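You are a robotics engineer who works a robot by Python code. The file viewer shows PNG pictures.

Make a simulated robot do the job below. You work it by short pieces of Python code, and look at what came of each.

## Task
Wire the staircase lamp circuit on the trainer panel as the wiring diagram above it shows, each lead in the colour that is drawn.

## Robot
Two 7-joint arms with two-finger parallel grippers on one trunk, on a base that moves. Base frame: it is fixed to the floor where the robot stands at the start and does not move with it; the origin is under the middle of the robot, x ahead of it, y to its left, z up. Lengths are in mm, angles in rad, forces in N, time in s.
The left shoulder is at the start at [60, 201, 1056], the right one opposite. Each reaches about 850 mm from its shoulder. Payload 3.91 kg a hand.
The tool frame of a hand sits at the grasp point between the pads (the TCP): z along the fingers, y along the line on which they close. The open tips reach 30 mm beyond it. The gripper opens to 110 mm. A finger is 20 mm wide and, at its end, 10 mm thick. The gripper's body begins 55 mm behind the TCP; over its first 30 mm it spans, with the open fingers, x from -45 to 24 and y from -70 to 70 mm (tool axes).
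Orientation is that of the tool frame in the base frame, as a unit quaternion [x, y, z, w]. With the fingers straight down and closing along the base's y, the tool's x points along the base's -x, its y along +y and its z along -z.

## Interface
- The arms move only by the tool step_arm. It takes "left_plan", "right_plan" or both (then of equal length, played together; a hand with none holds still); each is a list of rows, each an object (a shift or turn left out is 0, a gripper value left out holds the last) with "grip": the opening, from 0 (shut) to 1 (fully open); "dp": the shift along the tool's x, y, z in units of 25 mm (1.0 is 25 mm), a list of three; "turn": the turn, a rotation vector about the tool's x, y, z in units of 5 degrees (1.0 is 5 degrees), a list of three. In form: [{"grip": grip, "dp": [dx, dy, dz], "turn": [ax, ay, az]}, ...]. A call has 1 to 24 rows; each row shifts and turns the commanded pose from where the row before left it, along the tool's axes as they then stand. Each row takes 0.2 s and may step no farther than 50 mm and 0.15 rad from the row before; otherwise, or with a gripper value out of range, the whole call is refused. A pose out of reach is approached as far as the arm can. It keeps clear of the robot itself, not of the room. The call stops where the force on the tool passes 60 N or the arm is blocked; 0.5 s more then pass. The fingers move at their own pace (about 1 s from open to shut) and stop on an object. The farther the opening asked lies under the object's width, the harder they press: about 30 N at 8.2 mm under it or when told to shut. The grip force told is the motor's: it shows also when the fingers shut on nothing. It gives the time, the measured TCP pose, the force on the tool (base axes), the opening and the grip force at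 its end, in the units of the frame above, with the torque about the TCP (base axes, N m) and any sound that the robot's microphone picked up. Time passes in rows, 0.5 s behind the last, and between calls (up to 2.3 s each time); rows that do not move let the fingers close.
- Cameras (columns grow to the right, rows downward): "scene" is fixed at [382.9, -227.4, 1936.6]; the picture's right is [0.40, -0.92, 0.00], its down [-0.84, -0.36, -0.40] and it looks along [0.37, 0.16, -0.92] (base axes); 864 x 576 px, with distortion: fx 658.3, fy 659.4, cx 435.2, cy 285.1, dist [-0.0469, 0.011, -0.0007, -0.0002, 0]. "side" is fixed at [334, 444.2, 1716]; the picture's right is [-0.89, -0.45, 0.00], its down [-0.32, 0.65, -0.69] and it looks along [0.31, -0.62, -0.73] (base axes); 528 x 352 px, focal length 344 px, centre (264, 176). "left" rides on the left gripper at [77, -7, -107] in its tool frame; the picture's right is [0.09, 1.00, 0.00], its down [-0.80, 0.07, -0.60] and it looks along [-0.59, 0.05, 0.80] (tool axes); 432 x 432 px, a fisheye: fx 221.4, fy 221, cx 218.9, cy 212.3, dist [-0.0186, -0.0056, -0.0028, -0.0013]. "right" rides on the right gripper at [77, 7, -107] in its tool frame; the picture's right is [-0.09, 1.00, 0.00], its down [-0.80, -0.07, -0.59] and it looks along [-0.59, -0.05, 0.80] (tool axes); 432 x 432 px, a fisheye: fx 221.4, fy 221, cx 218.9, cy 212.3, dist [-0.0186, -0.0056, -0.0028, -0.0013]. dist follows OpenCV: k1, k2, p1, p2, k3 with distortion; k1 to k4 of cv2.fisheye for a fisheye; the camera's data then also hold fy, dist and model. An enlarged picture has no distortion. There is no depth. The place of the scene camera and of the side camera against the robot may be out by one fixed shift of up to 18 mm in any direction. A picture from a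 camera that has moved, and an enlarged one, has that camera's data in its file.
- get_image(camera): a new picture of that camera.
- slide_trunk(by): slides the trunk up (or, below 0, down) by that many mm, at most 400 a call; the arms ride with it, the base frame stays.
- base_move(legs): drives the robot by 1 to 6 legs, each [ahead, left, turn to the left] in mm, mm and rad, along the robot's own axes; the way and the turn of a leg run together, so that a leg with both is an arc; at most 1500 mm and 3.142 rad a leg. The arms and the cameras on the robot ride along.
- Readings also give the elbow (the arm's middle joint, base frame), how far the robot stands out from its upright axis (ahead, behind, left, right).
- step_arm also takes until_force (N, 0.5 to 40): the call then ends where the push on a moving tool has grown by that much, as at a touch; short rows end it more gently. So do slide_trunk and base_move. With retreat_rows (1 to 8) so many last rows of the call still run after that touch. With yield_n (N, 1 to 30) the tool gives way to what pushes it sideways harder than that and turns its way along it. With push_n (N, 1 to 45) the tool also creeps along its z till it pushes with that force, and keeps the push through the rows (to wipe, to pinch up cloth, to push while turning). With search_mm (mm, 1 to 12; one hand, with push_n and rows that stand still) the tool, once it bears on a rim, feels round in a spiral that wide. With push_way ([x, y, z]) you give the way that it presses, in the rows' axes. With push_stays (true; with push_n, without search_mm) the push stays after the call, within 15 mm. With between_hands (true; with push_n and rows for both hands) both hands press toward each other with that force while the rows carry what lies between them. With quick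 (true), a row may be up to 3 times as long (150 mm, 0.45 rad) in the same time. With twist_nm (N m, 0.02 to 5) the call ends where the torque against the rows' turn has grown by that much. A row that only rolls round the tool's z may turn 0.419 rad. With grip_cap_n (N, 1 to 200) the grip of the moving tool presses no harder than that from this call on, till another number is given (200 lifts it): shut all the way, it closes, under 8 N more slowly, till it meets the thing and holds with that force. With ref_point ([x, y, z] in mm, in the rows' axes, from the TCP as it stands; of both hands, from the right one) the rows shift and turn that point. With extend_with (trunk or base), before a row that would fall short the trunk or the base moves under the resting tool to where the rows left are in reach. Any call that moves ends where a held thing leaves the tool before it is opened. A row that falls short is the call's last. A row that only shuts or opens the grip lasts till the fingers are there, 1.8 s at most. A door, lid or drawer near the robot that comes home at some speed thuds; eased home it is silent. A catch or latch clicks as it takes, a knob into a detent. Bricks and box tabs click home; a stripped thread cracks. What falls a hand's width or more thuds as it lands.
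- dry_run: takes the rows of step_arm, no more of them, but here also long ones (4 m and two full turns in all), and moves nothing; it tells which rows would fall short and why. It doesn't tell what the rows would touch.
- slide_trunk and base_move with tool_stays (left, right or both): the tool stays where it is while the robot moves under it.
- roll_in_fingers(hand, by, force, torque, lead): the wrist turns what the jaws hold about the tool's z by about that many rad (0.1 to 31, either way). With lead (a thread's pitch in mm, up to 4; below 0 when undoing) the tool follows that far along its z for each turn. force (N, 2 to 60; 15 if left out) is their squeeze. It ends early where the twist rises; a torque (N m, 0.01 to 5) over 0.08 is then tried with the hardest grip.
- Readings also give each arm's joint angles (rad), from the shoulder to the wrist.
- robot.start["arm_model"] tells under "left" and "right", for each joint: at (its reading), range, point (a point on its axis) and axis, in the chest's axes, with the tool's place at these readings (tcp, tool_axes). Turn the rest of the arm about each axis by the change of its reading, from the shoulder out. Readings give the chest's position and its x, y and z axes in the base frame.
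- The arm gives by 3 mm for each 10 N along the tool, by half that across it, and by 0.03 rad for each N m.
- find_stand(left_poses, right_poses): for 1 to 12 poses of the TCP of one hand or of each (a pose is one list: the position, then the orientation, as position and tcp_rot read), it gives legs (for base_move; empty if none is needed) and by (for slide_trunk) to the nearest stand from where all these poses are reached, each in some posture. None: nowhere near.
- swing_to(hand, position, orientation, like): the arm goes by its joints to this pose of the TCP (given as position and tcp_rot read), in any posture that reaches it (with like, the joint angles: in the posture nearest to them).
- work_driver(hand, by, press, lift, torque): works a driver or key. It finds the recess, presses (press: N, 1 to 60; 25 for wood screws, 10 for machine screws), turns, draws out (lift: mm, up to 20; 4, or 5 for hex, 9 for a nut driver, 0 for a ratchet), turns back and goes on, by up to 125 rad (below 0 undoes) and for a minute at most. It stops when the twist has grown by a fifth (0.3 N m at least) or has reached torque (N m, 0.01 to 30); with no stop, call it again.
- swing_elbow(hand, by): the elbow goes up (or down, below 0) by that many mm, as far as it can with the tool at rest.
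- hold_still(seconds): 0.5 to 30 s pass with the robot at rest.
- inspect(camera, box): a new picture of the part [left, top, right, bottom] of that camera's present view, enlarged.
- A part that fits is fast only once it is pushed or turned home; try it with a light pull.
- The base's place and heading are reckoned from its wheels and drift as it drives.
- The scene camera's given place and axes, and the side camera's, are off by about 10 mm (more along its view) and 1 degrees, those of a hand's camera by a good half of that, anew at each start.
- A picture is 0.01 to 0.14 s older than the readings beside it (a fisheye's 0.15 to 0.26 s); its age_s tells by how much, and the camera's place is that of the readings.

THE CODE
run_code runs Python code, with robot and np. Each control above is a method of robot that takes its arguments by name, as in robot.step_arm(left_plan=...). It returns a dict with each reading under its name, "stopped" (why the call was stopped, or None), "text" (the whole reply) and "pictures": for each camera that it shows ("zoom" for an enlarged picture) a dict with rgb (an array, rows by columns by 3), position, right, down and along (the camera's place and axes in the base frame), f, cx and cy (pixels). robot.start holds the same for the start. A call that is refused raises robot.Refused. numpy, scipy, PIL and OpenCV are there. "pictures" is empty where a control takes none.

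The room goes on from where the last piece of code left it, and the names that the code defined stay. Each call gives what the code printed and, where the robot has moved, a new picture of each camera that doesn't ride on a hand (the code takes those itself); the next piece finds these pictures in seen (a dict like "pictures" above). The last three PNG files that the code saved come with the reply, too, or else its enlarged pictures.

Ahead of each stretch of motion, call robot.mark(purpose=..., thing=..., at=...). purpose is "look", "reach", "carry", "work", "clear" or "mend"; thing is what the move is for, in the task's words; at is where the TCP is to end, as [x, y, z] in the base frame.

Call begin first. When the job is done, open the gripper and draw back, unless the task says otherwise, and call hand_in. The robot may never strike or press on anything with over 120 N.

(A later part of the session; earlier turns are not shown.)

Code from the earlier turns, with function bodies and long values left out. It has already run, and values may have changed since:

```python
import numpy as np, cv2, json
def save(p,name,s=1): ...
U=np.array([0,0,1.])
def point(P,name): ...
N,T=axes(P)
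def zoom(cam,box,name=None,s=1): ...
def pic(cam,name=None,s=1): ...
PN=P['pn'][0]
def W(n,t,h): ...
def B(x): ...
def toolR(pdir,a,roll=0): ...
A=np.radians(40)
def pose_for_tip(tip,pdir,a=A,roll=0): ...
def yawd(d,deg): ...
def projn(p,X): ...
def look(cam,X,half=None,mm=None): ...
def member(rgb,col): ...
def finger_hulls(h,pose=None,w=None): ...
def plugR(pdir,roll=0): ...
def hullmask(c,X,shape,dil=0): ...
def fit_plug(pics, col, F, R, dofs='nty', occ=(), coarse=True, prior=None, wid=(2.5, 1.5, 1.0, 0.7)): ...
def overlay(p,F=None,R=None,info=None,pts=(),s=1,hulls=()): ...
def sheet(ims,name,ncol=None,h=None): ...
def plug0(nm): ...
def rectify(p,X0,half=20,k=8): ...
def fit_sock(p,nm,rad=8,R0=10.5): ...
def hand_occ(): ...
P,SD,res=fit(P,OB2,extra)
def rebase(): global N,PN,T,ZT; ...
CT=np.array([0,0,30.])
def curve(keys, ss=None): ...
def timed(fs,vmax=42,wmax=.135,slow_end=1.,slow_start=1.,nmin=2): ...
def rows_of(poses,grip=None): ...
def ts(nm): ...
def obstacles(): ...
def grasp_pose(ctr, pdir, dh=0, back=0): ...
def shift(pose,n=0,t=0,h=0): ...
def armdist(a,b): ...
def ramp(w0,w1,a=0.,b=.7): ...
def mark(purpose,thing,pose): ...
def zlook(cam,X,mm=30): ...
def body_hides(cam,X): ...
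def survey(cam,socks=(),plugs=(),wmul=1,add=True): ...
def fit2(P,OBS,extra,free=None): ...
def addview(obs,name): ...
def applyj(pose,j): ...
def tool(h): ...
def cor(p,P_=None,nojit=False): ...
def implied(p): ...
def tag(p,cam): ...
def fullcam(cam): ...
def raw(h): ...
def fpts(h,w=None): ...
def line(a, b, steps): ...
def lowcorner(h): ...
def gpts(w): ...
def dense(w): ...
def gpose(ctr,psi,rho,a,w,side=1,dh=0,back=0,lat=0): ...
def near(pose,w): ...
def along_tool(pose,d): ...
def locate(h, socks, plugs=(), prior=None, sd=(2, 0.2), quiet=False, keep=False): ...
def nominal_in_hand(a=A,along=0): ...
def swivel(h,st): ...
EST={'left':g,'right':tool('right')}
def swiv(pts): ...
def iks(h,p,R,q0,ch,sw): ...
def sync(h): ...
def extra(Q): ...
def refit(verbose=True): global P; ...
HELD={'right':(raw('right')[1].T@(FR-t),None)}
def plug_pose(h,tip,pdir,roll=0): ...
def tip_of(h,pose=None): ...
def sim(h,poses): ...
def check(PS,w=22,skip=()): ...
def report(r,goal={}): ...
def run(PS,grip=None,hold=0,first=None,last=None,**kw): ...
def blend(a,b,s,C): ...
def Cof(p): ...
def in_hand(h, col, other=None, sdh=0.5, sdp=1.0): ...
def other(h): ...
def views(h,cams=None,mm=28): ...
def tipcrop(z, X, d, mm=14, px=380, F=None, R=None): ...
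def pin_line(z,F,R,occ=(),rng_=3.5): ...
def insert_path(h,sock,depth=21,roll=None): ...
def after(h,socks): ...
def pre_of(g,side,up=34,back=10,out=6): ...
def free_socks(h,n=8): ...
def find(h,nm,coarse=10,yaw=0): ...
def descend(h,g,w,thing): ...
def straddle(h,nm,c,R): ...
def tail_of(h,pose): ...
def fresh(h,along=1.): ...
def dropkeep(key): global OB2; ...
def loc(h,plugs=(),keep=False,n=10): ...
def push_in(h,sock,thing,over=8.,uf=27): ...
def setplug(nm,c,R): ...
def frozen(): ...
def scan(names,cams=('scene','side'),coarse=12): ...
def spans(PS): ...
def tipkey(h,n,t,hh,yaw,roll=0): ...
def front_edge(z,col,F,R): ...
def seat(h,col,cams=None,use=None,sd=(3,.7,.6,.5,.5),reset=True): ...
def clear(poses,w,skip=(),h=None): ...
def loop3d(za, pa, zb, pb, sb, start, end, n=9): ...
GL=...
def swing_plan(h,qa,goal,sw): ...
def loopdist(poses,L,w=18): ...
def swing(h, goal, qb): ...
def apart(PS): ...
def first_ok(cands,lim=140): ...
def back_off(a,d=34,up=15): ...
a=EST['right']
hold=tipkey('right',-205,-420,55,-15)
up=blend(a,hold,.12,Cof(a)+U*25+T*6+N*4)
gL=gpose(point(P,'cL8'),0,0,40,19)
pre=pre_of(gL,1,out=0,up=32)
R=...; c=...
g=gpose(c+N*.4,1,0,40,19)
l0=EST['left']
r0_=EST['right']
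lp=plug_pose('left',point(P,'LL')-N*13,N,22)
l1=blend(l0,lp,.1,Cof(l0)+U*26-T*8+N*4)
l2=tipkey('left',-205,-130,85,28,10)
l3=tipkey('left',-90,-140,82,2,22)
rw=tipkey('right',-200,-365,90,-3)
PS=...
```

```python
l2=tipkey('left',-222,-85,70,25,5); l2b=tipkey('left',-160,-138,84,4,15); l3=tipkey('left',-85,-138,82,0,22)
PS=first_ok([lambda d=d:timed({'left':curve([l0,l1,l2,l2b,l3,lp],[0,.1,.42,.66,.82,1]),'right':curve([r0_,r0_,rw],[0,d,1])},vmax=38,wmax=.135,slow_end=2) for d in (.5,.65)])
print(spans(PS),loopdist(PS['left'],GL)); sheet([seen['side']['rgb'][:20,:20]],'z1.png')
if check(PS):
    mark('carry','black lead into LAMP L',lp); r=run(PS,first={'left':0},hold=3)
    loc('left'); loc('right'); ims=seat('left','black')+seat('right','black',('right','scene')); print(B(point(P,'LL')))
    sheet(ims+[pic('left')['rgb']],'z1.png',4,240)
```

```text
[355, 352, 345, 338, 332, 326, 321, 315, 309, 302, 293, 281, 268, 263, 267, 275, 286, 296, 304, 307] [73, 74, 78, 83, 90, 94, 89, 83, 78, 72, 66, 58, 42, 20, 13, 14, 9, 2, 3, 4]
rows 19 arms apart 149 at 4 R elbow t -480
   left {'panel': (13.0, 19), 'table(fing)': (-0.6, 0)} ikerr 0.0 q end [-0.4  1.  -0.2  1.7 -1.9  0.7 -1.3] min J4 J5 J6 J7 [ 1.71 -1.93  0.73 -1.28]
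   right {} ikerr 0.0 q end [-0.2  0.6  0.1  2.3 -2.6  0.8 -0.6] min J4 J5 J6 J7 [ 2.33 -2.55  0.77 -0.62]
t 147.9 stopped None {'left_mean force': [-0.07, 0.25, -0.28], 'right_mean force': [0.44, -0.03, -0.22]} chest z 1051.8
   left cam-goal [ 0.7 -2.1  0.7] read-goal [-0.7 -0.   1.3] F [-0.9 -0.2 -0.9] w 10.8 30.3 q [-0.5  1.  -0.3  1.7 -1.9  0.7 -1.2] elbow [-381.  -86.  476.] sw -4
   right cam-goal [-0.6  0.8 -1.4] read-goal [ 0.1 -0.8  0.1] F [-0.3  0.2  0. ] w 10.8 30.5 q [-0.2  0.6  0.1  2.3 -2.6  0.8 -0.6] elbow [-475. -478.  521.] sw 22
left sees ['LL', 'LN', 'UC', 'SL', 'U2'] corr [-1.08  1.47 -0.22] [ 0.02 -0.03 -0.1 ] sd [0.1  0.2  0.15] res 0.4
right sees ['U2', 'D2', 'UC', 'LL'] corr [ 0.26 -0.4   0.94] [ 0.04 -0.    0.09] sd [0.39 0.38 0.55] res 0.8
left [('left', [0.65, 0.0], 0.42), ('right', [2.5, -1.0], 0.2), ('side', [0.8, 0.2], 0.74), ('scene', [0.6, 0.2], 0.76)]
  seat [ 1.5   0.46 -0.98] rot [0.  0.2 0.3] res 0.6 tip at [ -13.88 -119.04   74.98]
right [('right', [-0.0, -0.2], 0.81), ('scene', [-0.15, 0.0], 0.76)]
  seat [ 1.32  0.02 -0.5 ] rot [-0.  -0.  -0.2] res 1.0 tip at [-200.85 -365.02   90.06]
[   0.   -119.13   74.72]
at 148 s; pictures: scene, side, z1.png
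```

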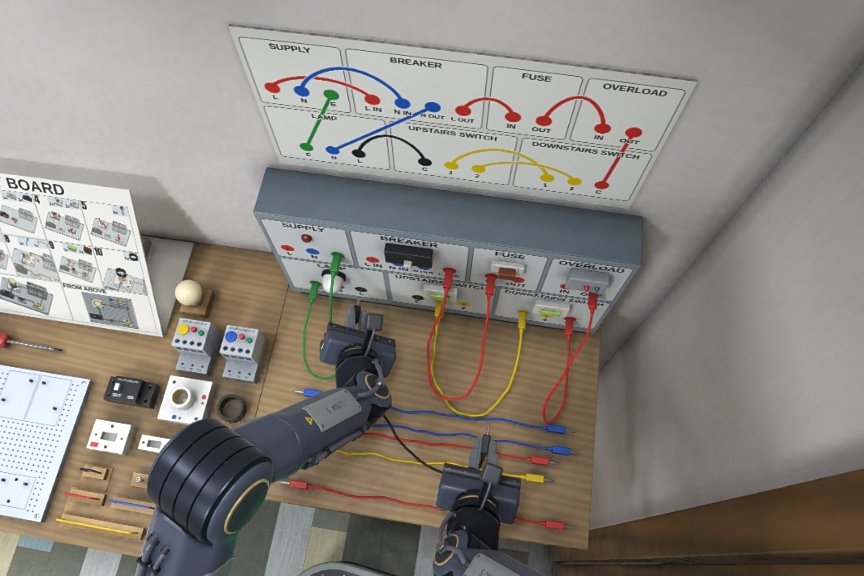

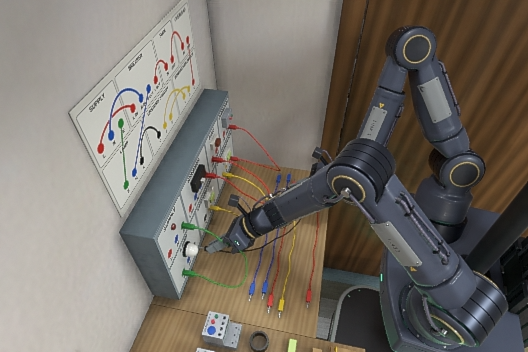

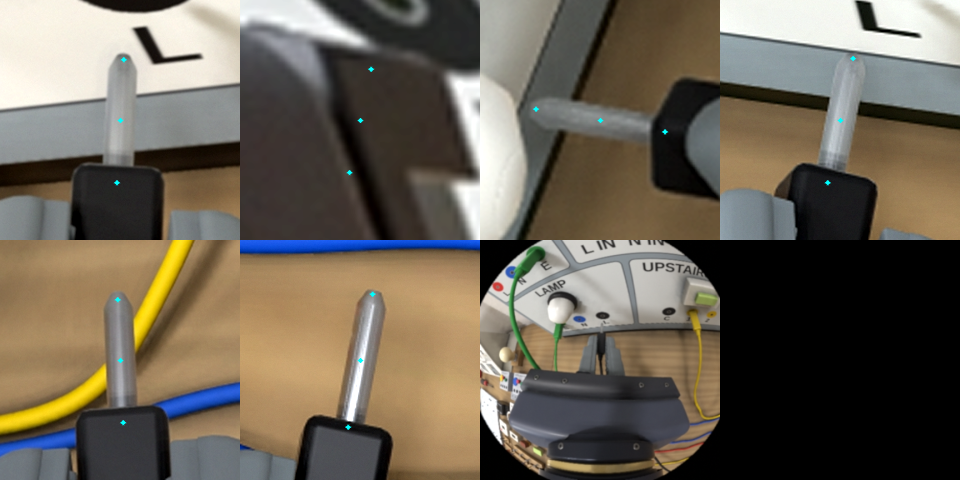

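```python
ps,at=insert_path('left','LL'); print(clear([at(18)],11),clear([at(18)],18))
ok,ims=push_in('left','LL','black lead into LAMP L'); sheet(ims,'z1.png')
```

```text
{'panel': (7.5, 0)} {'panel': (7.5, 0)}
t 151.2 stopped None {'heard': 'snap'} chest z 1051.7
   left cam-goal [-0.3 -0.2 -0.4] read-goal [ 0.2 -1.1  1. ] F [-1.6 -0.3  2.7] w 10.8 30.0 q [-0.5  1.  -0.3  1.6 -1.8  0.6 -1.3] elbow [-368.  -88.  464.] sw -4
HOME
at 151 s; pictures: scene, side, z1.png
```

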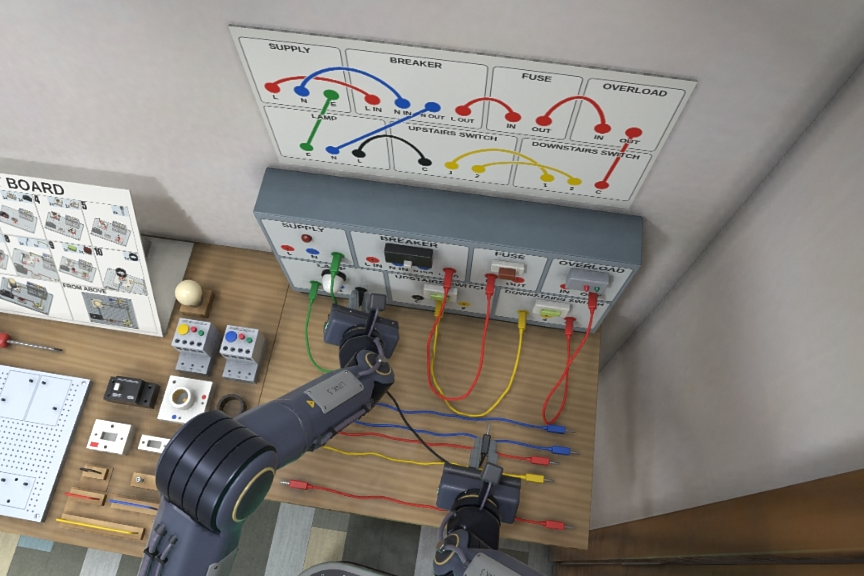

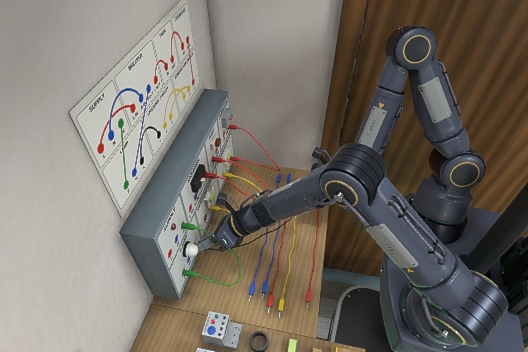

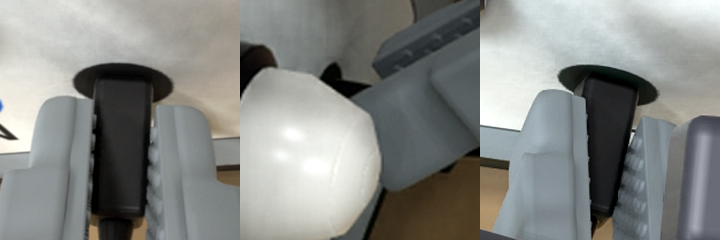

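```python
HELD['left']=None
a=EST['left']; lw=pose_for_tip(W(-225,85,105),yawd(N,28)); l1=back_off(a); l2=blend(a,lw,.2,W(-140,-135,112)); l3=blend(a,lw,.55,W(-232,-70,118))
r0_=EST['right']; rp=plug_pose('right',point(P,'UC')-N*13,N,-18); r1=tipkey('right',-205,-255,92,0,-6); r2=tipkey('right',-150,-205,86,0,-15); r3=tipkey('right',-70,-210,79,0,-18)
PS=first_ok([lambda d=d:timed({'left':curve([a,l1,l2,l3,lw,lw],[0,.1,.26,.48,.75,1+d]),'right':curve([r0_,r0_,r1,r2,r3,rp],[0,.25+d,.56+d,.72+d,.86+d,1+d])},vmax=42,wmax=.13,slow_end=2) for d in (.1,.2,.3,.4)])
print(loopdist(PS['left'],GL)); sheet([seen['side']['rgb'][:20,:20]],'z1.png')
if check(PS,18,skip=('plugLL',)) and len(PS['left'])<=21:
    mark('carry','black lead into UPSTAIRS SWITCH C',rp); r=run(PS,first={'left':19},hold=3)
    loc('right'); ims=seat('right','black',('right','side','scene')); print(B(point(P,'UC')))
    sheet(ims+[pic('right')['rgb']],'z1.png',4,240)
```

```text
[3, 3, 2, 10, 6, 17, 41, 66, 90, 114, 142, 149, 149, 149, 149, 149, 149, 149]
rows 17 arms apart 159 at 5 R elbow t -477
   left {'panel': (8.0, 0)} ikerr 0.0 q end [-0.6  0.5 -0.7  2.5 -2.4  0.7 -0.3] min J4 J5 J6 J7 [ 1.59 -2.4   0.61 -1.33]
   right {'panel': (13.0, 17)} ikerr 0.0 q end [-0.5  1.2  0.1  1.4 -1.8  0.8 -1.5] min J4 J5 J6 J7 [ 1.42 -2.55  0.79 -1.52]
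t 156.6 stopped None {'left_mean force': [-0.04, 0.0, -0.15], 'right_mean force': [-0.04, 0.12, 0.03]} chest z 1052.6
   left cam-goal [0.7 0.9 1.6] read-goal [-1.2 -0.1  1.4] F [ 0.2 -0.6  1. ] w 18.9 0.1 q [-0.3  0.4 -0.4  2.5 -2.3  0.8 -0.4] elbow [-477.   46.  558.] sw -11
   right cam-goal [-1.6  0.2  0. ] read-goal [-1.2 -0.4  0.2] F [-0.  -0.1  1. ] w 10.8 30.2 q [-0.5  1.1  0.   1.4 -1.8  0.8 -1.5] elbow [-388. -331.  437.] sw 19
right sees ['UC', 'U2', 'LN', 'D2'] corr [ 1.66  0.19 -1.03] [0.05 0.02 0.09] sd [0.13 0.2  0.21] res 0.3
right [('right', [0.05, 0.0], 0.73), ('side', [-0.4, -0.2], 0.83), ('scene', [-0.0, 0.2], 0.83)]
  seat [ 0.97  0.   -0.33] rot [ 0.  -0.1  0. ] res 1.1 tip at [ -13.41 -218.68   73.72]
[   0.   -219.23   74.72]
at 157 s; pictures: scene, side, z1.png
```

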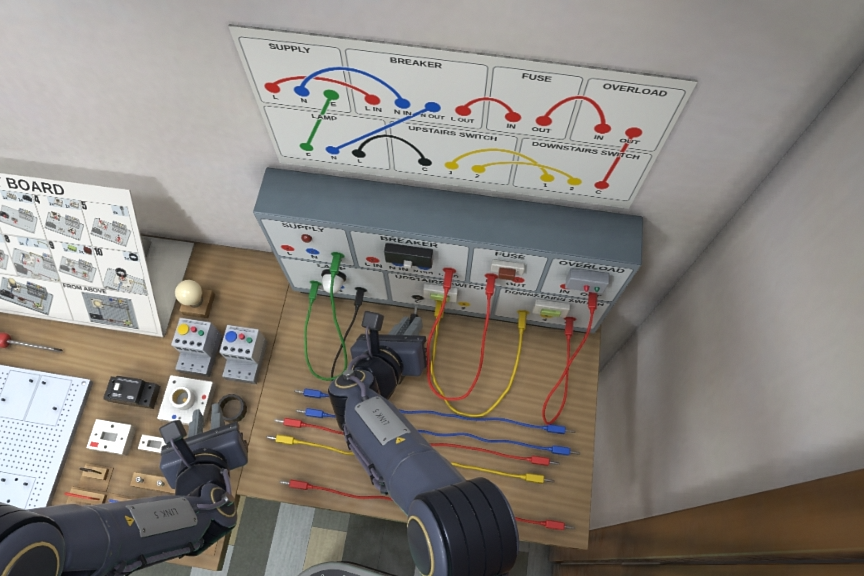

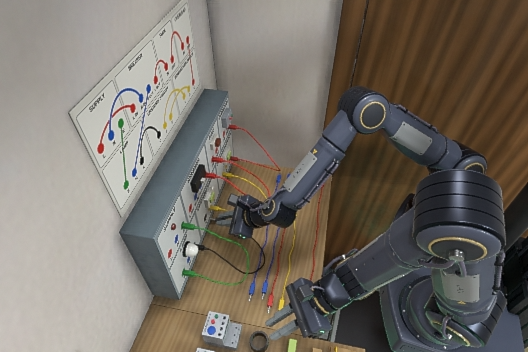

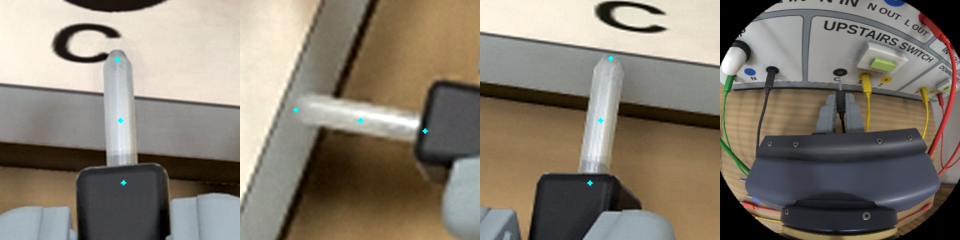

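```python
ps,at=insert_path('right','UC'); print(clear([at(18)],11),clear([at(18)],19))
ok,ims=push_in('right','UC','black lead into UPSTAIRS SWITCH C'); sheet(ims,'z1.png')
scan(['L4','L5','L6','L7','L9','R4','R5','R6','R7','R9'])
```

```text
{'panel': (7.0, 0), 'usw': (8.3, 0)} {'panel': (7.0, 0), 'usw': (6.3, 0), 'plugU1': (13.5, 0)}
t 159.9 stopped None {'heard': 'snap'} chest z 1052.2
   right cam-goal [-0.5  1.1  0.5] read-goal [-0.6 -0.9  0.1] F [ 1.8  1.4 -2.2] w 10.8 30.4 q [-0.5  1.2  0.   1.3 -1.7  0.8 -1.6] elbow [-378. -332.  419.] sw 20
HOME
L4 scene [-177.   -61.8] moved [-0.1 -0. ] yaw 0.6 | L5 scene [-210.   -72.5] moved [-0.1  0. ] yaw 0.6 | L6 scene [-232.1  -39.6] moved [0.2 0.1] yaw 0.5 | L7 scene [-261.9  -33. ] moved [-0.3  0.1] yaw 0.2 | L9 scene [-330.2  -72.5] moved [-0.2  0.1] yaw 0.1 | R4 scene [-175.6 -483.3] moved [ 0.1 -0.1] yaw 1.1 | R5 scene [-210.1 -493.8] moved [-0.  0.] yaw 0.6 | R6 scene [-232.  -460.8] moved [0.  0.1] yaw 0.4 | R7 scene [-261.7 -454.3] moved [-0.2  0.2] yaw 0.3 | R9 scene [-330.1 -493.8] moved [-0.3  0.1] yaw 0.2 |
at 160 s; pictures: scene, side, z1.png
```

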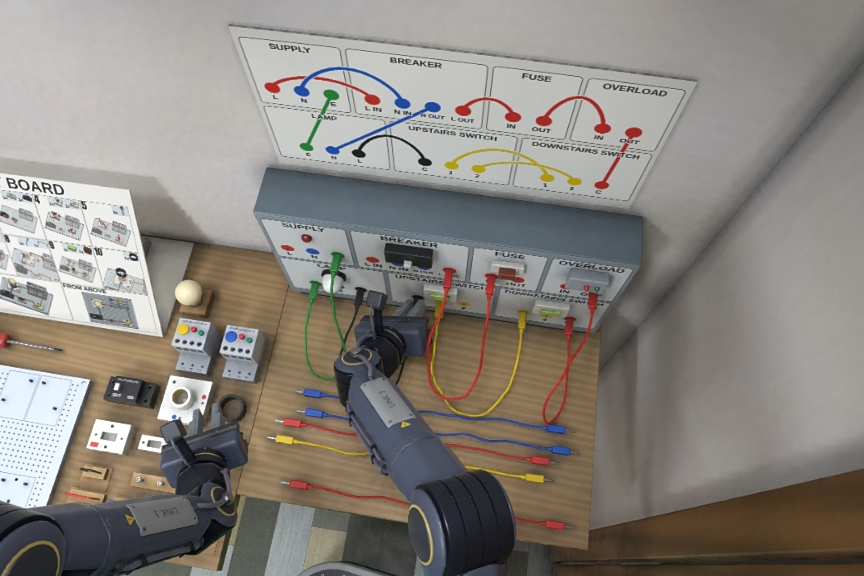

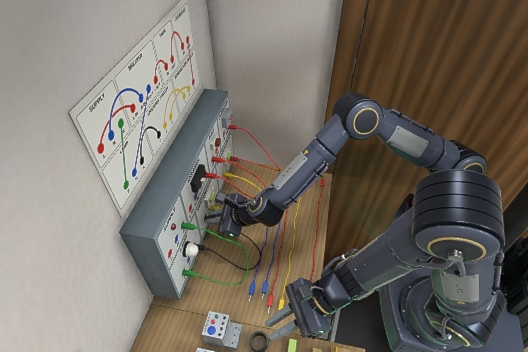

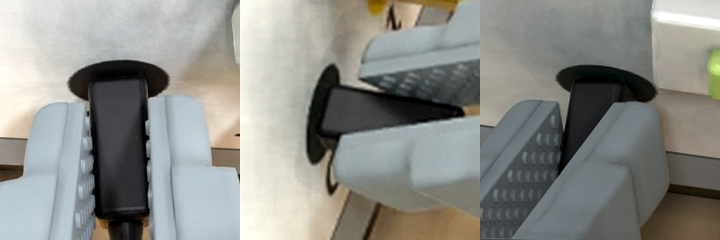

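```python
HELD['right']=None
gR=gpose(point(P,'cR7')-N*.5,0,0,40,19,side=-1); pre=pre_of(gR,-1,out=0,up=32); a=EST['right']
r1=back_off(a); r2=blend(a,pre,.12,W(-150,-205,115)); r3=blend(a,pre,.42,W(-238,-285,112))
PS,sn=timed({'right':curve([a,r1,r2,r3,pre],[0,.12,.32,.58,1])},vmax=44,wmax=.135,slow_end=1.5)
sheet([seen['side']['rgb'][:20,:20]],'z1.png')
if check(PS,19,skip=('plugUC',)):
    mark('reach','second yellow lead, right plug',pre); r=run(PS,first={'right':19},hold=1)
    loc('right',['R4','R5','R6','R9']); c,R,yw,inf,im=find('right','R7',6)
    sheet([im,pic('right')['rgb']],'z1.png',3,300)
```

```text
rows 16 arms apart 125 at 6 R elbow t -394
   right {'panel': (7.5, 0), 'usw': (6.5, 0), 'plugU1': (13.5, 0)} ikerr 0.0 q end [-0.4  1.   0.   1.7 -1.2  1.4 -0.4] min J4 J5 J6 J7 [ 1.28 -1.76  0.75 -1.63]
at 160 s; pictures: scene, side, z1.png
```

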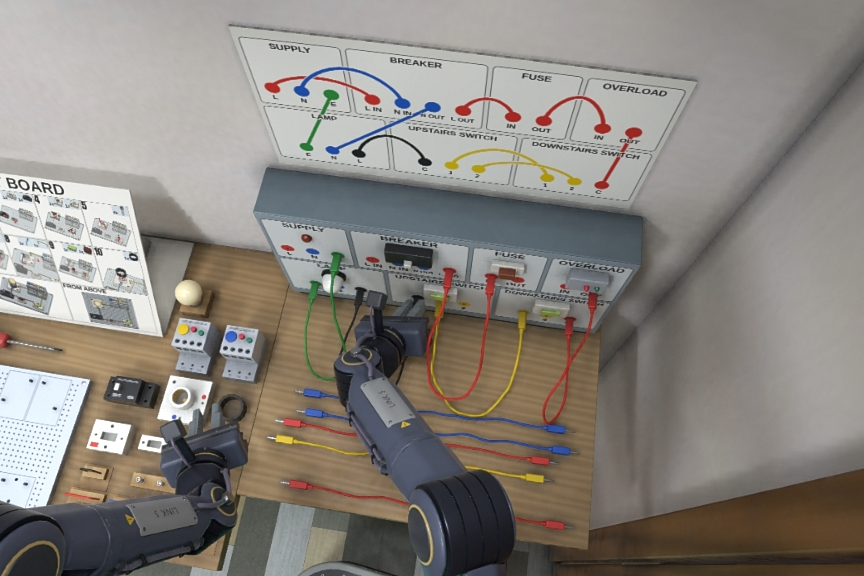

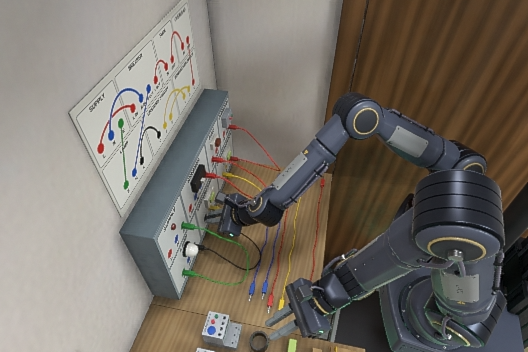

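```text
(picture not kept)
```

```python
def Ckey(n,t,hh,yaw,roll=0): R=toolR(yawd(N,yaw),A,np.radians(roll)); return W(n,t,hh)-R@CT,R
r2=Ckey(-150,-208,115,0,-8); r3=Ckey(-238,-300,112,-25,0)
PS,sn=timed({'right':curve([a,r1,r2,r3,pre],[0,.12,.32,.58,1])},vmax=44,wmax=.135,slow_end=1.5)
sheet([seen['side']['rgb'][:20,:20]],'z1.png')
if check(PS,19,skip=('plugUC',)):
    mark('reach','second yellow lead, right plug',pre); r=run(PS,first={'right':19},hold=1)
    loc('right',['R4','R5','R6','R9']); c,R,yw,inf,im=find('right','R7',6)
    sheet([im,pic('right')['rgb']],'z1.png',3,300)
```

```text
rows 18 arms apart 184 at 5 R elbow t -394
   right {'panel': (7.5, 0), 'usw': (6.5, 0), 'plugU1': (13.5, 0)} ikerr 0.0 q end [-0.4  1.   0.   1.7 -1.2  1.4 -0.4] min J4 J5 J6 J7 [ 1.28 -1.89  0.75 -1.63]
t 164.7 stopped None {} chest z 1051.7
   right cam-goal [-3.  -2.   1.2] read-goal [-2.5 -1.9  0.4] F [-0.   0.3 -0.2] w 19.0 0.0 q [-0.4  1.  -0.   1.7 -1.2  1.3 -0.4] elbow [-390. -388.  451.] sw 18
right sees ['cR4', 'cR5', 'cR9'] corr [ 1.32  1.47 -0.53] [ 0.01 -0.02 -0.04] sd [0.34 0.36 0.54] res 0.4
R7 at [-261.68 -454.33] moved [ 0.04 -0.03] yaw 0.8 110 0.2
at 165 s; pictures: scene, side, z1.png
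```

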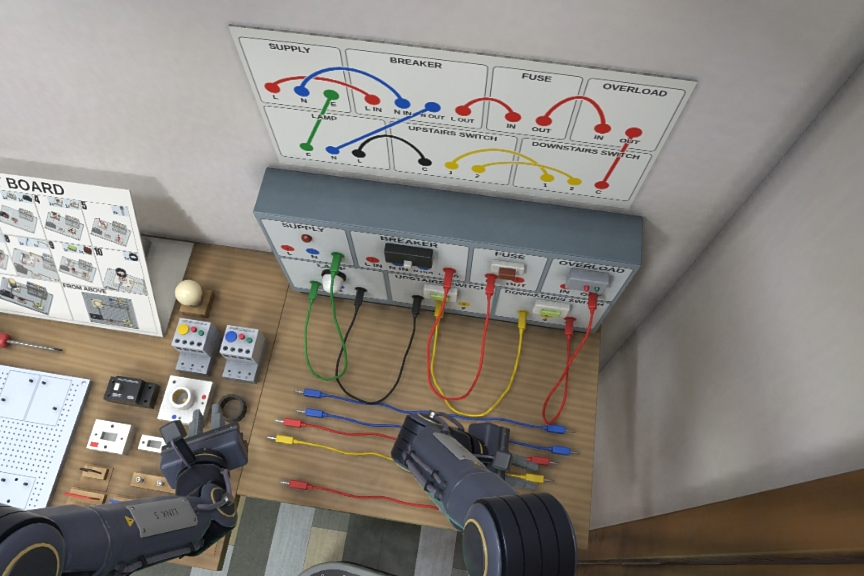

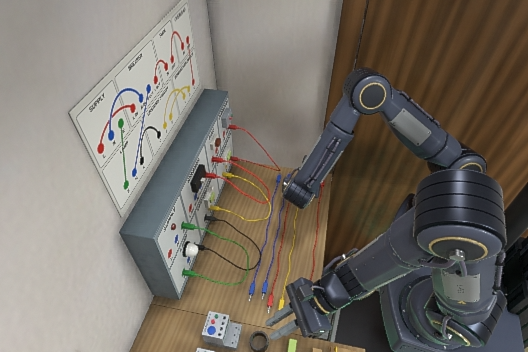

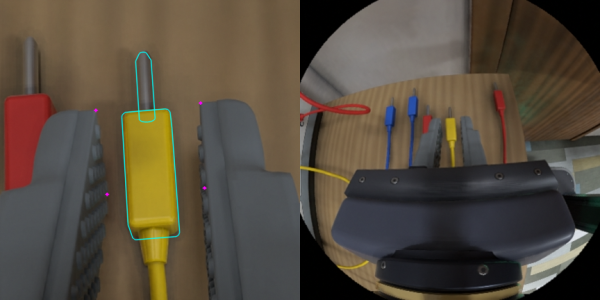

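```python
def touched_table(h,r,g):
    # the stop must come at the table, not on top of something
    dz=(raw(h)[0]-g[0])[2]; dz2=(np.array(r[h+'_position'])-g[0])[2]; print('stop height',round(dz,1),round(dz2,1))
    return r['stopped'] is not None and (dz+dz2)/2<2.3
g=gpose(c-N*.5,.5,0,40,19,side=-1); r=descend('right',g,19,'second yellow lead, right plug'); ims=[straddle('right','R7',c,R)]
assert touched_table('right',r,g)
fresh('right',2); a=EST['right']; hold=tipkey('right',-192,-425,58,-12); up=blend(a,hold,.12,Cof(a)+U*25+T*6+N*2)
gL=gpose(point(P,'cL7')-T*4-N*.5,0,0,40,19); pre=pre_of(gL,1,out=0,up=32); l0=EST['left']
PS=first_ok([lambda d=d:timed({'right':curve([a,up,hold,hold],[0,.22,.85,1+d]),'left':curve([l0,l0,pre],[0,.15+d,1+d])},vmax=34,wmax=.135,slow_end=1.3) for d in (.02,.15,.3)])
print('span',np.linalg.norm(tail_of('right',hold)-point(P,'cL7')+T*23)); sheet(ims,'z1.png',1,200)
if check(PS,19):
    mark('carry','yellow lead for switch terminals 2 to 2',hold); r=run(PS,first={'right':0},hold=1)
    loc('left',['L4','L5','L6','L9']); c,R,yw,inf,im=find('left','L7',12)
    sheet(ims+[im,pic('right')['rgb']],'z1.png',3,300)
```

```text
{'table(fing)': (-4.0, 13)}
t 167.6 stopped stopped in row 12 (right hand): the force on the tool changed by as much as was asked; the commanded pose now lies on the row's line, as far along as the tool got {} chest z 1051.7
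   right cam-goal [-0.4 -1.4  4.6] read-goal [-0.1 -1.5  4.7] F [1.  0.7 0.3] w 19.0 0.1 q [-0.4  1.1 -0.   1.7 -1.2  1.3 -0.4] elbow [-378. -386.  432.] sw 17
seen off [-0.1   0.66] 110 0.27
stop height 0.6 0.7
span 361.4511930512787
rows 16 arms apart 164 at 16 R elbow t -470
   right {'table(fing)': (-0.6, 0)} ikerr 0.0 q end [-0.2  0.7 -0.1  2.3 -2.6  0.8 -0.4] min J4 J5 J6 J7 [ 1.7  -2.64  0.81 -0.45]
   left {} ikerr 0.0 q end [-0.5  1.1 -0.2  1.7 -0.9  1.3 -0.4] min J4 J5 J6 J7 [ 1.72 -2.33  0.82 -0.39]
t 172.5 stopped None {} chest z 1052.6
   right cam-goal [0.6 0.5 0.7] read-goal [ 0.7 -1.7  0.7] F [-0.1 -0.2  0.1] w 11.1 30.1 q [-0.2  0.7 -0.1  2.3 -2.6  0.8 -0.4] elbow [-454. -459.  510.] sw 15
   left cam-goal [0.6 2.2 0.5] read-goal [0.2 0.7 0.2] F [ 0.2  0.  -0.2] w 18.9 0.1 q [-0.5  1.  -0.2  1.7 -0.9  1.3 -0.4] elbow [-369. -103.  461.] sw -10
left sees [] corr [-0.28 -1.11 -0.25] [0. 0. 0.] sd [1.3 1.3 1.3] res None
L7 at [-262.27  -45.03] moved [ -0.41 -12.05] yaw 8.3 108 0.09
at 173 s; pictures: scene, side, z1.png
```

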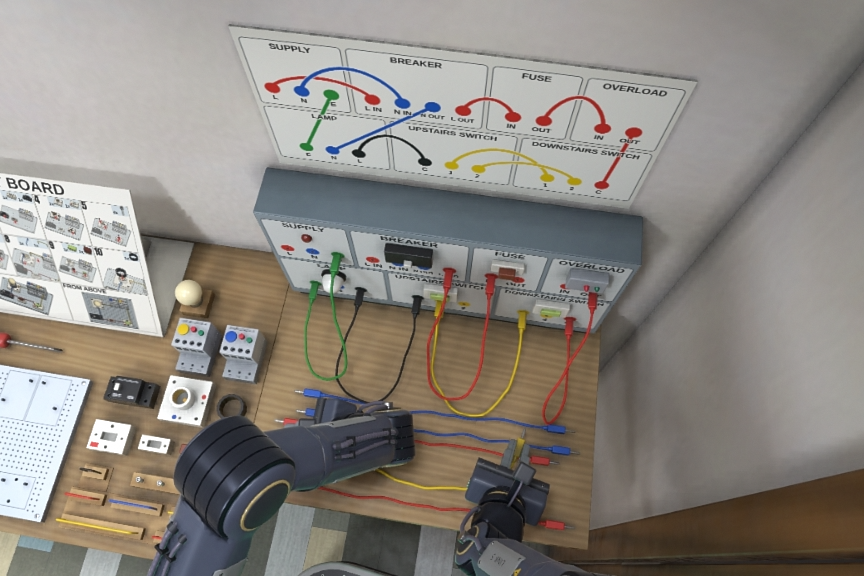

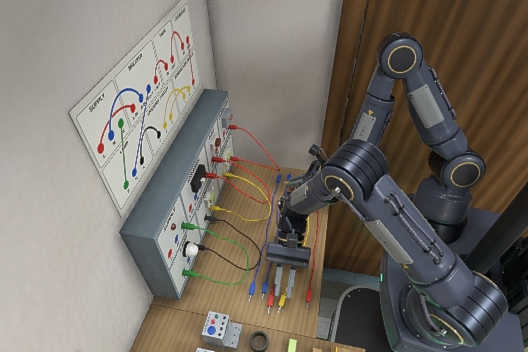

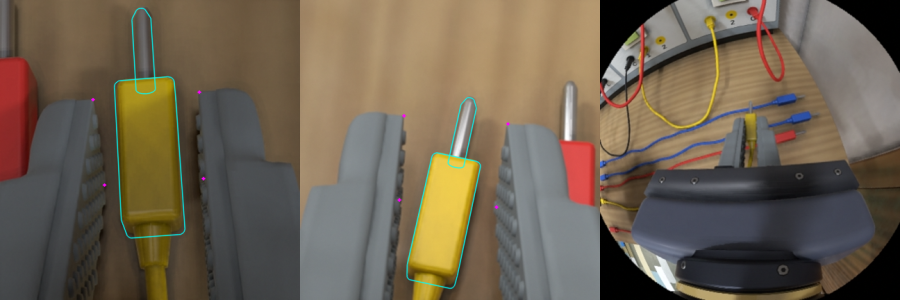

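```python
g=gpose(c-N*.8,7,0,40,19,back=.5); r=descend('left',g,19,'second yellow lead, left plug'); ims=[straddle('left','L7',c,R)]
assert touched_table('left',r,g)
za=zoom('scene',[500,285,620,440]); zb=zoom('side',[215,115,305,185]); save(za,'z2.png',.8); save(zb,'z3.png',1.3); sheet(ims,'z1.png',1,200)
```

```text
{'table(fing)': (-4.0, 13)}
t 175.5 stopped stopped in row 12 (left hand): the force on the tool changed by as much as was asked; the commanded pose now lies on the row's line, as far along as the tool got {} chest z 1052.6
   left cam-goal [-1.   1.5  5.3] read-goal [-0.1 -0.3  5.3] F [ 0.4  0.2 -0.1] w 18.9 0.0 q [-0.5  1.1 -0.2  1.8 -1.   1.2 -0.3] elbow [-364. -120.  447.] sw -9
seen off [-0.43 -1.38] 107 0.22
stop height 1.3 1.3
at 175 s; pictures: scene, side, z2.png, z3.png, z1.png
```

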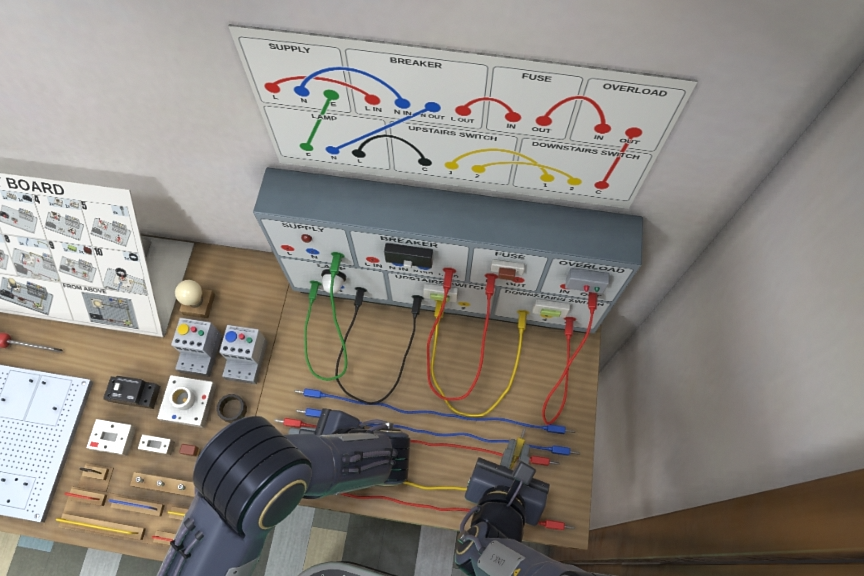

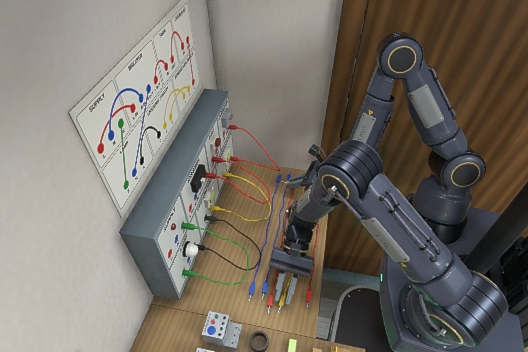

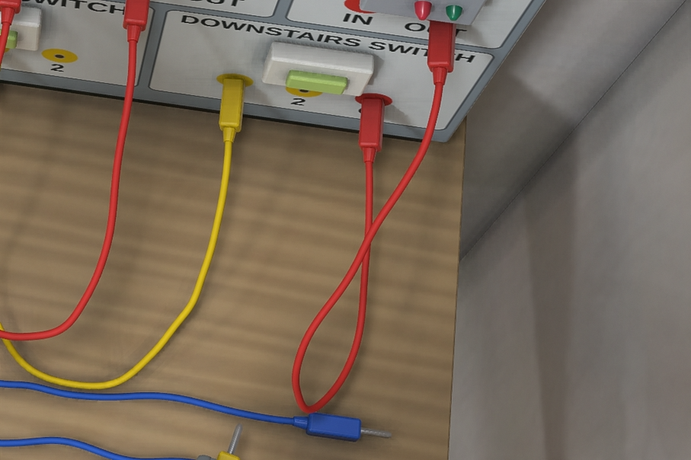

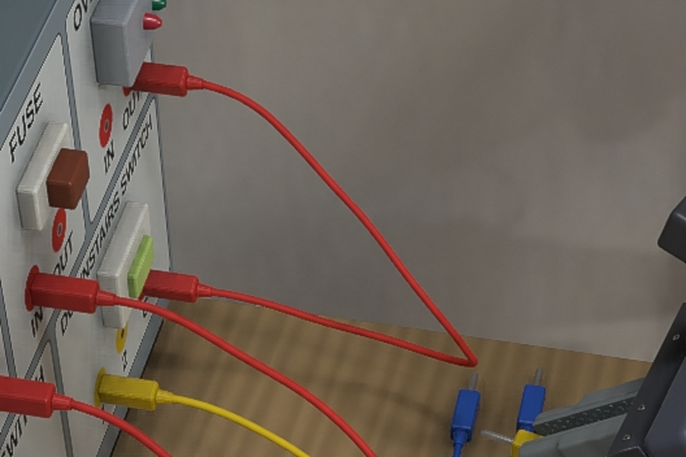

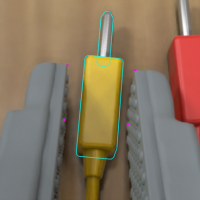

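```python
pa=(np.array([(439,85),(432,135),(395,200),(350,272),(305,340),(295,385),(310,412),(340,385),(361,325),(368,240),(369,165)])+.5)/.8-.5
RL_=loop3d(za,pa,zb,[(205,84),(255,105),(310,162),(365,225),(420,292),(462,343),(473,362),(440,355),(350,328),(270,303),(213,292)],1.3,None,None); print(RL_[::9].round().tolist())
fresh('left',2); l0=EST['left']; r0_=EST['right']; seat('right','yellow',('right','scene'))
rp=plug_pose('right',point(P,'D2')-N*13,N,-22); r1=tipkey('right',-150,-416,92,-2,-16); r2=tipkey('right',-70,-432,84,0,-22)
lw=tipkey('left',-195,-200,95,0,-20); l1=blend(l0,lw,.1,Cof(l0)+U*26-T*8); l2=tipkey('left',-222,-110,70,25,-8)
PS=first_ok([lambda d=d:timed({'left':curve([l0,l1,l2,lw],[0,.15,.6,1+d]),'right':curve([r0_,r0_,r1,r2,rp],[0,.2,.52,.8,1+d])},vmax=36,wmax=.135,slow_end=2) for d in (0,.1)])
print(spans(PS),loopdist(PS['right'],RL_),clear([plug_pose('right',point(P,'D2')+N*18,N,-22)],19)); okk=check(PS); sheet([seen['side']['rgb'][:20,:20]],'z1.png')
```

```text
[[-39.0, -492.0, 205.0], [-66.0, -491.0, 196.0], [-89.0, -481.0, 180.0], [-111.0, -471.0, 163.0], [-133.0, -459.0, 147.0], [-153.0, -449.0, 130.0], [-173.0, -445.0, 106.0], [-177.0, -469.0, 61.0], [-141.0, -485.0, 53.0], [-112.0, -487.0, 56.0], [-83.0, -486.0, 65.0], [-52.0, -483.0, 73.0]]
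right [('right', [-0.15, -0.2], 0.75), ('scene', [-0.0, -0.2], 0.7)]
  seat [ 0.2  -0.08 -0.61] rot [ 0.   0.  -0.4] res 0.8 tip at [-193.8  -424.81   57.93]
[351, 348, 341, 333, 326, 320, 314, 307, 301, 297, 298, 301, 301, 302, 303, 303] [44, 44, 44, 44, 38, 32, 25, 20, 16, 12, 5, 7, 3, 3, 2, 2] {'panel': (6.2, 0), 'dsw': (5.1, 0), 'plugD1': (6.3, 0), 'plugDC': (13.8, 0)}
rows 15 arms apart 154 at 0 R elbow t -461
   left {'table(fing)': (-0.6, 0)} ikerr 0.0 q end [-0.7  0.7 -0.2  2.3 -2.6  0.8  0.1] min J4 J5 J6 J7 [ 1.78 -2.6   0.77 -0.31]
   right {'panel': (13.0, 15), 'plugD1': (14.1, 15)} ikerr 0.0 q end [-0.2  0.9 -0.1  1.6 -2.3  0.5 -1.3] min J4 J5 J6 J7 [ 1.65 -2.66  0.53 -1.32]
at 175 s; pictures: scene, side, z1.png
```

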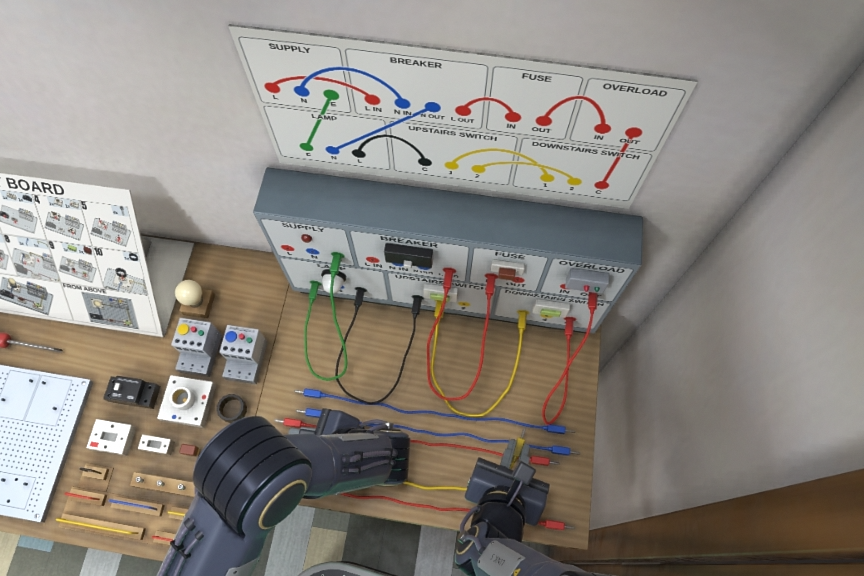

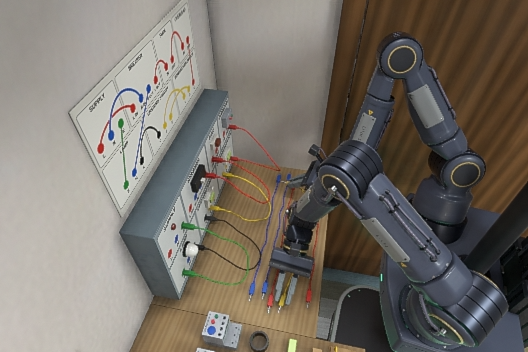

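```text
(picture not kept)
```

```python
r1=tipkey('right',-140,-402,94,0,-20); r2=tipkey('right',-62,-428,88,0,-22)
PS=first_ok([lambda d=d:timed({'left':curve([l0,l1,l2,lw],[0,.15,.6,1+d]),'right':curve([r0_,r0_,r1,r2,rp],[0,.15,.5,.8,1+d])},vmax=36,wmax=.135,slow_end=2) for d in (0,.1)])
print(spans(PS),loopdist(PS['right'],RL_)); sheet([seen['side']['rgb'][:20,:20]],'z1.png')
if check(PS):
    mark('carry','yellow lead into DOWNSTAIRS SWITCH 2',rp); r=run(PS,first={'left':0},hold=3)
    loc('left'); loc('right'); ims=seat('right','yellow')+seat('left','yellow',('left','side','scene')); print(B(point(P,'D2')))
    sheet(ims+[pic('right')['rgb']],'z1.png',4,240)
```

```text
[351, 348, 341, 332, 323, 315, 307, 300, 293, 292, 297, 301, 302, 303, 303, 303] [44, 44, 44, 40, 35, 31, 29, 28, 26, 19, 14, 14, 2, 1, 2, 2]
rows 15 arms apart 152 at 5 R elbow t -461
   left {'table(fing)': (-0.6, 0)} ikerr 0.0 q end [-0.7  0.7 -0.2  2.3 -2.6  0.8  0.1] min J4 J5 J6 J7 [ 1.78 -2.6   0.77 -0.31]
   right {'panel': (13.0, 15), 'plugD1': (14.1, 15)} ikerr 0.0 q end [-0.2  0.9 -0.1  1.6 -2.3  0.5 -1.3] min J4 J5 J6 J7 [ 1.65 -2.66  0.53 -1.32]
t 180.0 stopped None {'left_mean force': [0.14, -0.22, -0.3], 'right_mean force': [-0.05, 0.15, -0.36]} chest z 1052.6
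   left cam-goal [-0.4  0.3  0.8] read-goal [-1.  -0.4  0.7] F [-0.7 -0.8  0.3] w 10.7 30.3 q [-0.6  0.7 -0.1  2.3 -2.6  0.8  0. ] elbow [-435.  -46.  534.] sw -13
   right cam-goal [-0.8  0.8 -0.8] read-goal [ 1.3 -1.9 -1.4] F [-0.3  0.3 -0.3] w 11.1 30.1 q [-0.4  1.  -0.4  1.6 -2.3  0.4 -1.1] elbow [-407. -402.  474.] sw 2
left sees ['U2', 'LN', 'D2', 'OI'] corr [-0.52 -0.08  0.39] [-0.06 -0.09 -0.06] sd [0.2  0.49 0.45] res 0.5
right sees ['D2', 'U2'] corr [ 1.69 -1.7   0.05] [-0.04 -0.01  0.01] sd [0.27 0.25 0.35] res 0.3
right [('right', [-0.15, -0.1], 0.74), ('left', [-0.3, -0.5], 0.38), ('side', [-0.25, -0.1], 0.79), ('scene', [-0.05, -0.1], 0.87)]
  seat [ 0.19 -0.13 -0.41] rot [-0.  -0.  -0.2] res 0.4 tip at [ -12.33 -442.31   73.79]
left [('left', [0.3, 0.0], 0.72), ('side', [0.6, 0.0], 0.63), ('scene', [0.55, 0.1], 0.74)]
  seat [-0.24  0.32 -0.42] rot [-0.  -0.1  0.1] res 1.0 tip at [-198.18 -199.45   96.26]
[   0.   -441.19   74.72]
at 180 s; pictures: scene, side, z1.png
```

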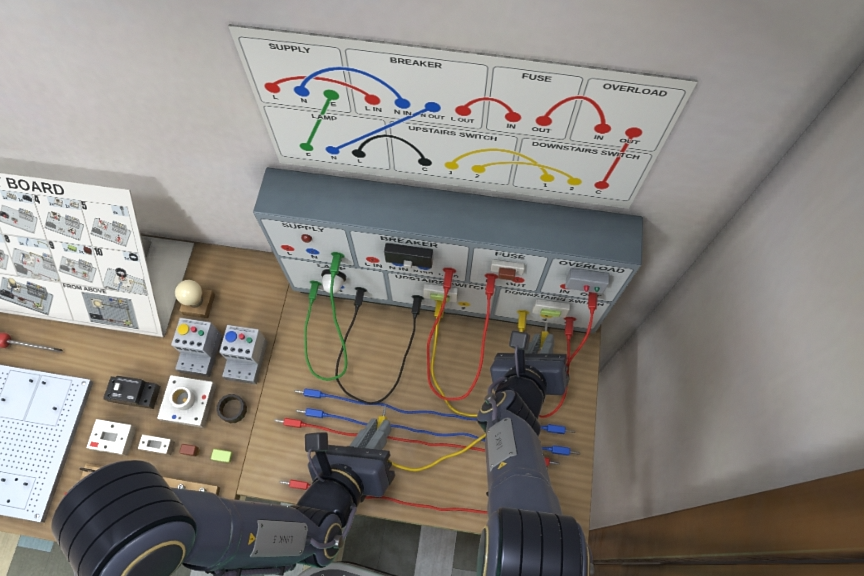

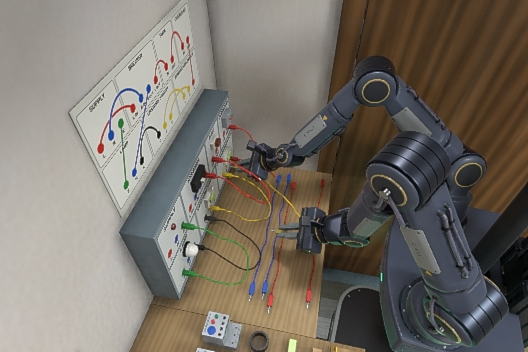

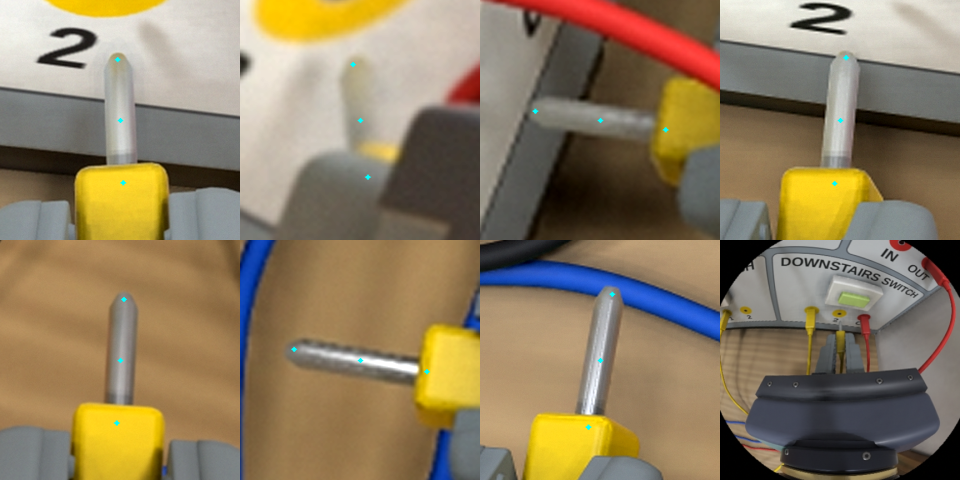

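```python
ok,ims=push_in('right','D2','yellow lead into DOWNSTAIRS SWITCH 2'); sheet(ims,'z1.png')
```

```text
t 183.1 stopped None {'heard': 'snap'} chest z 1051.2
   right cam-goal [-0.5  1.1  0.4] read-goal [ 0.2 -0.4 -0.5] F [-2.3 -0.6  0.4] w 11.0 29.5 q [-0.4  1.  -0.5  1.5 -2.2  0.3 -1.1] elbow [-395. -381.  457.] sw -2
HOME
at 183 s; pictures: scene, side, z1.png
```

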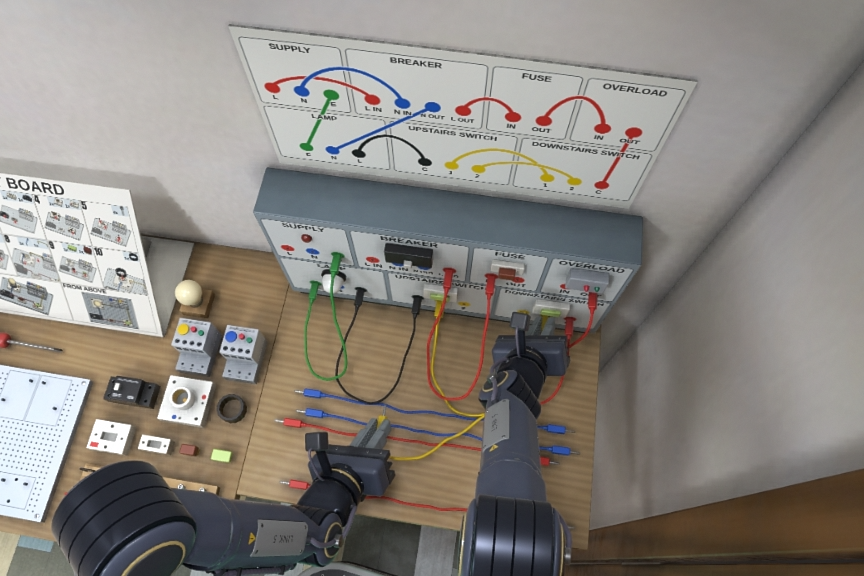

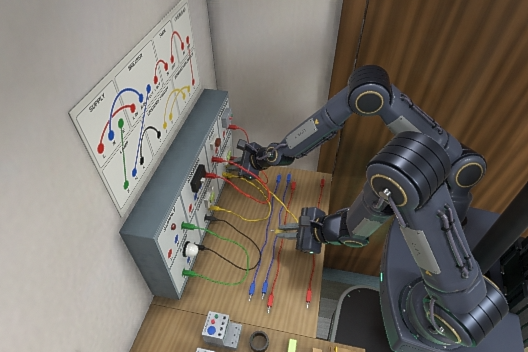

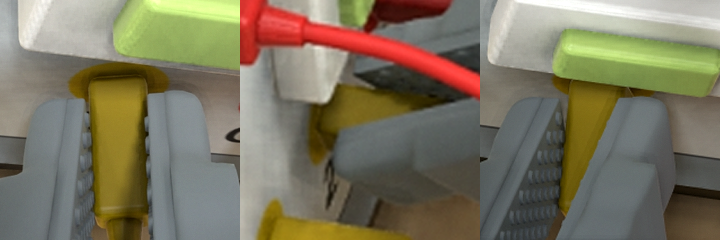

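```python
HELD['right']=None
a=EST['right']; rw=pose_for_tip(W(-222,-495,80),yawd(N,-48)); r1=back_off(a); r2=Ckey(-140,-418,115,0,-18); r3=Ckey(-232,-435,108,-18,-6)
l0=EST['left']; lp=plug_pose('left',point(P,'U2')-N*13,N,-27); l1=tipkey('left',-110,-225,98,0,-27); l2=tipkey('left',-62,-288,92,0,-27)
PS=first_ok([lambda d=d:timed({'right':curve([a,r1,r2,r3,rw,rw],[0,.12,.32,.55,.8,1+d]),'left':curve([l0,l0,l1,l2,lp],[0,.2+d,.5+d,.8+d,1+d])},vmax=34,wmax=.13,slow_end=2) for d in (0,.1,.2)])
print(clear([plug_pose('left',point(P,'U2')+N*18,N,-27)],19)); sheet([seen['side']['rgb'][:20,:20]],'z1.png')
if check(PS,19,skip=('plugD2',)):
    mark('carry','yellow lead into UPSTAIRS SWITCH 2',lp); r=run(PS,first={'right':19},hold=3)
    loc('left',n=9); ims=seat('left','yellow',('left','side','scene')); print(B(point(P,'U2')))
    sheet(ims+[pic('left')['rgb']],'z1.png',4,300); zoom('scene',[380,265,600,440],'z2.png')
```

```text
{'panel': (5.8, 0), 'usw': (12.4, 0), 'plugU1': (5.6, 0)}
rows 17 arms apart 149 at 13 R elbow t -382
   right {'panel': (6.7, 0), 'dsw': (5.5, 0), 'plugD1': (6.3, 0), 'plugDC': (13.8, 0)} ikerr 0.0 q end [-0.7  0.8 -0.5  2.2 -1.8  0.7 -0.4] min J4 J5 J6 J7 [ 1.52 -2.58  0.31 -1.12]
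   left {'panel': (13.0, 17), 'plugU1': (13.6, 17)} ikerr 0.0 q end [-0.4  1.  -0.1  1.6 -2.5  0.4 -0.1] min J4 J5 J6 J7 [ 1.59 -2.74  0.43 -0.11]
t 187.7 stopped None {'left_mean force': [-0.32, 0.09, -0.1], 'right_mean force': [-0.37, 0.05, -0.05]} chest z 1051.7
   right cam-goal [-0.8  0.  -0.3] read-goal [-1.4 -0.6  1.2] F [-0.2 -0.9  1. ] w 18.6 0.0 q [-0.5  0.7 -0.2  2.2 -1.8  0.9 -0.5] elbow [-463. -408.  524.] sw 10
   left cam-goal [-0.4  0.5 -0.3] read-goal [-0.4 -0.1  0.5] F [0.1 0.3 0.2] w 10.7 29.8 q [-0.5  1.  -0.2  1.6 -2.6  0.4 -0. ] elbow [-364.  -99.  460.] sw -10
left sees ['U2', 'OI'] corr [ 0.45 -0.11 -0.1 ] [ 0.02 -0.   -0.01] sd [0.32 0.3  0.37] res 0.1
left [('left', [0.15, 0.2], 0.57), ('side', [0.25, 0.1], 0.78), ('scene', [0.2, 0.1], 0.83)]
  seat [-0.17  0.11 -0.52] rot [ 0.  -0.   0.3] res 0.9 tip at [ -12.87 -299.14   74.51]
[   0.   -299.23   74.72]
at 188 s; pictures: scene, side, z1.png, z2.png
```

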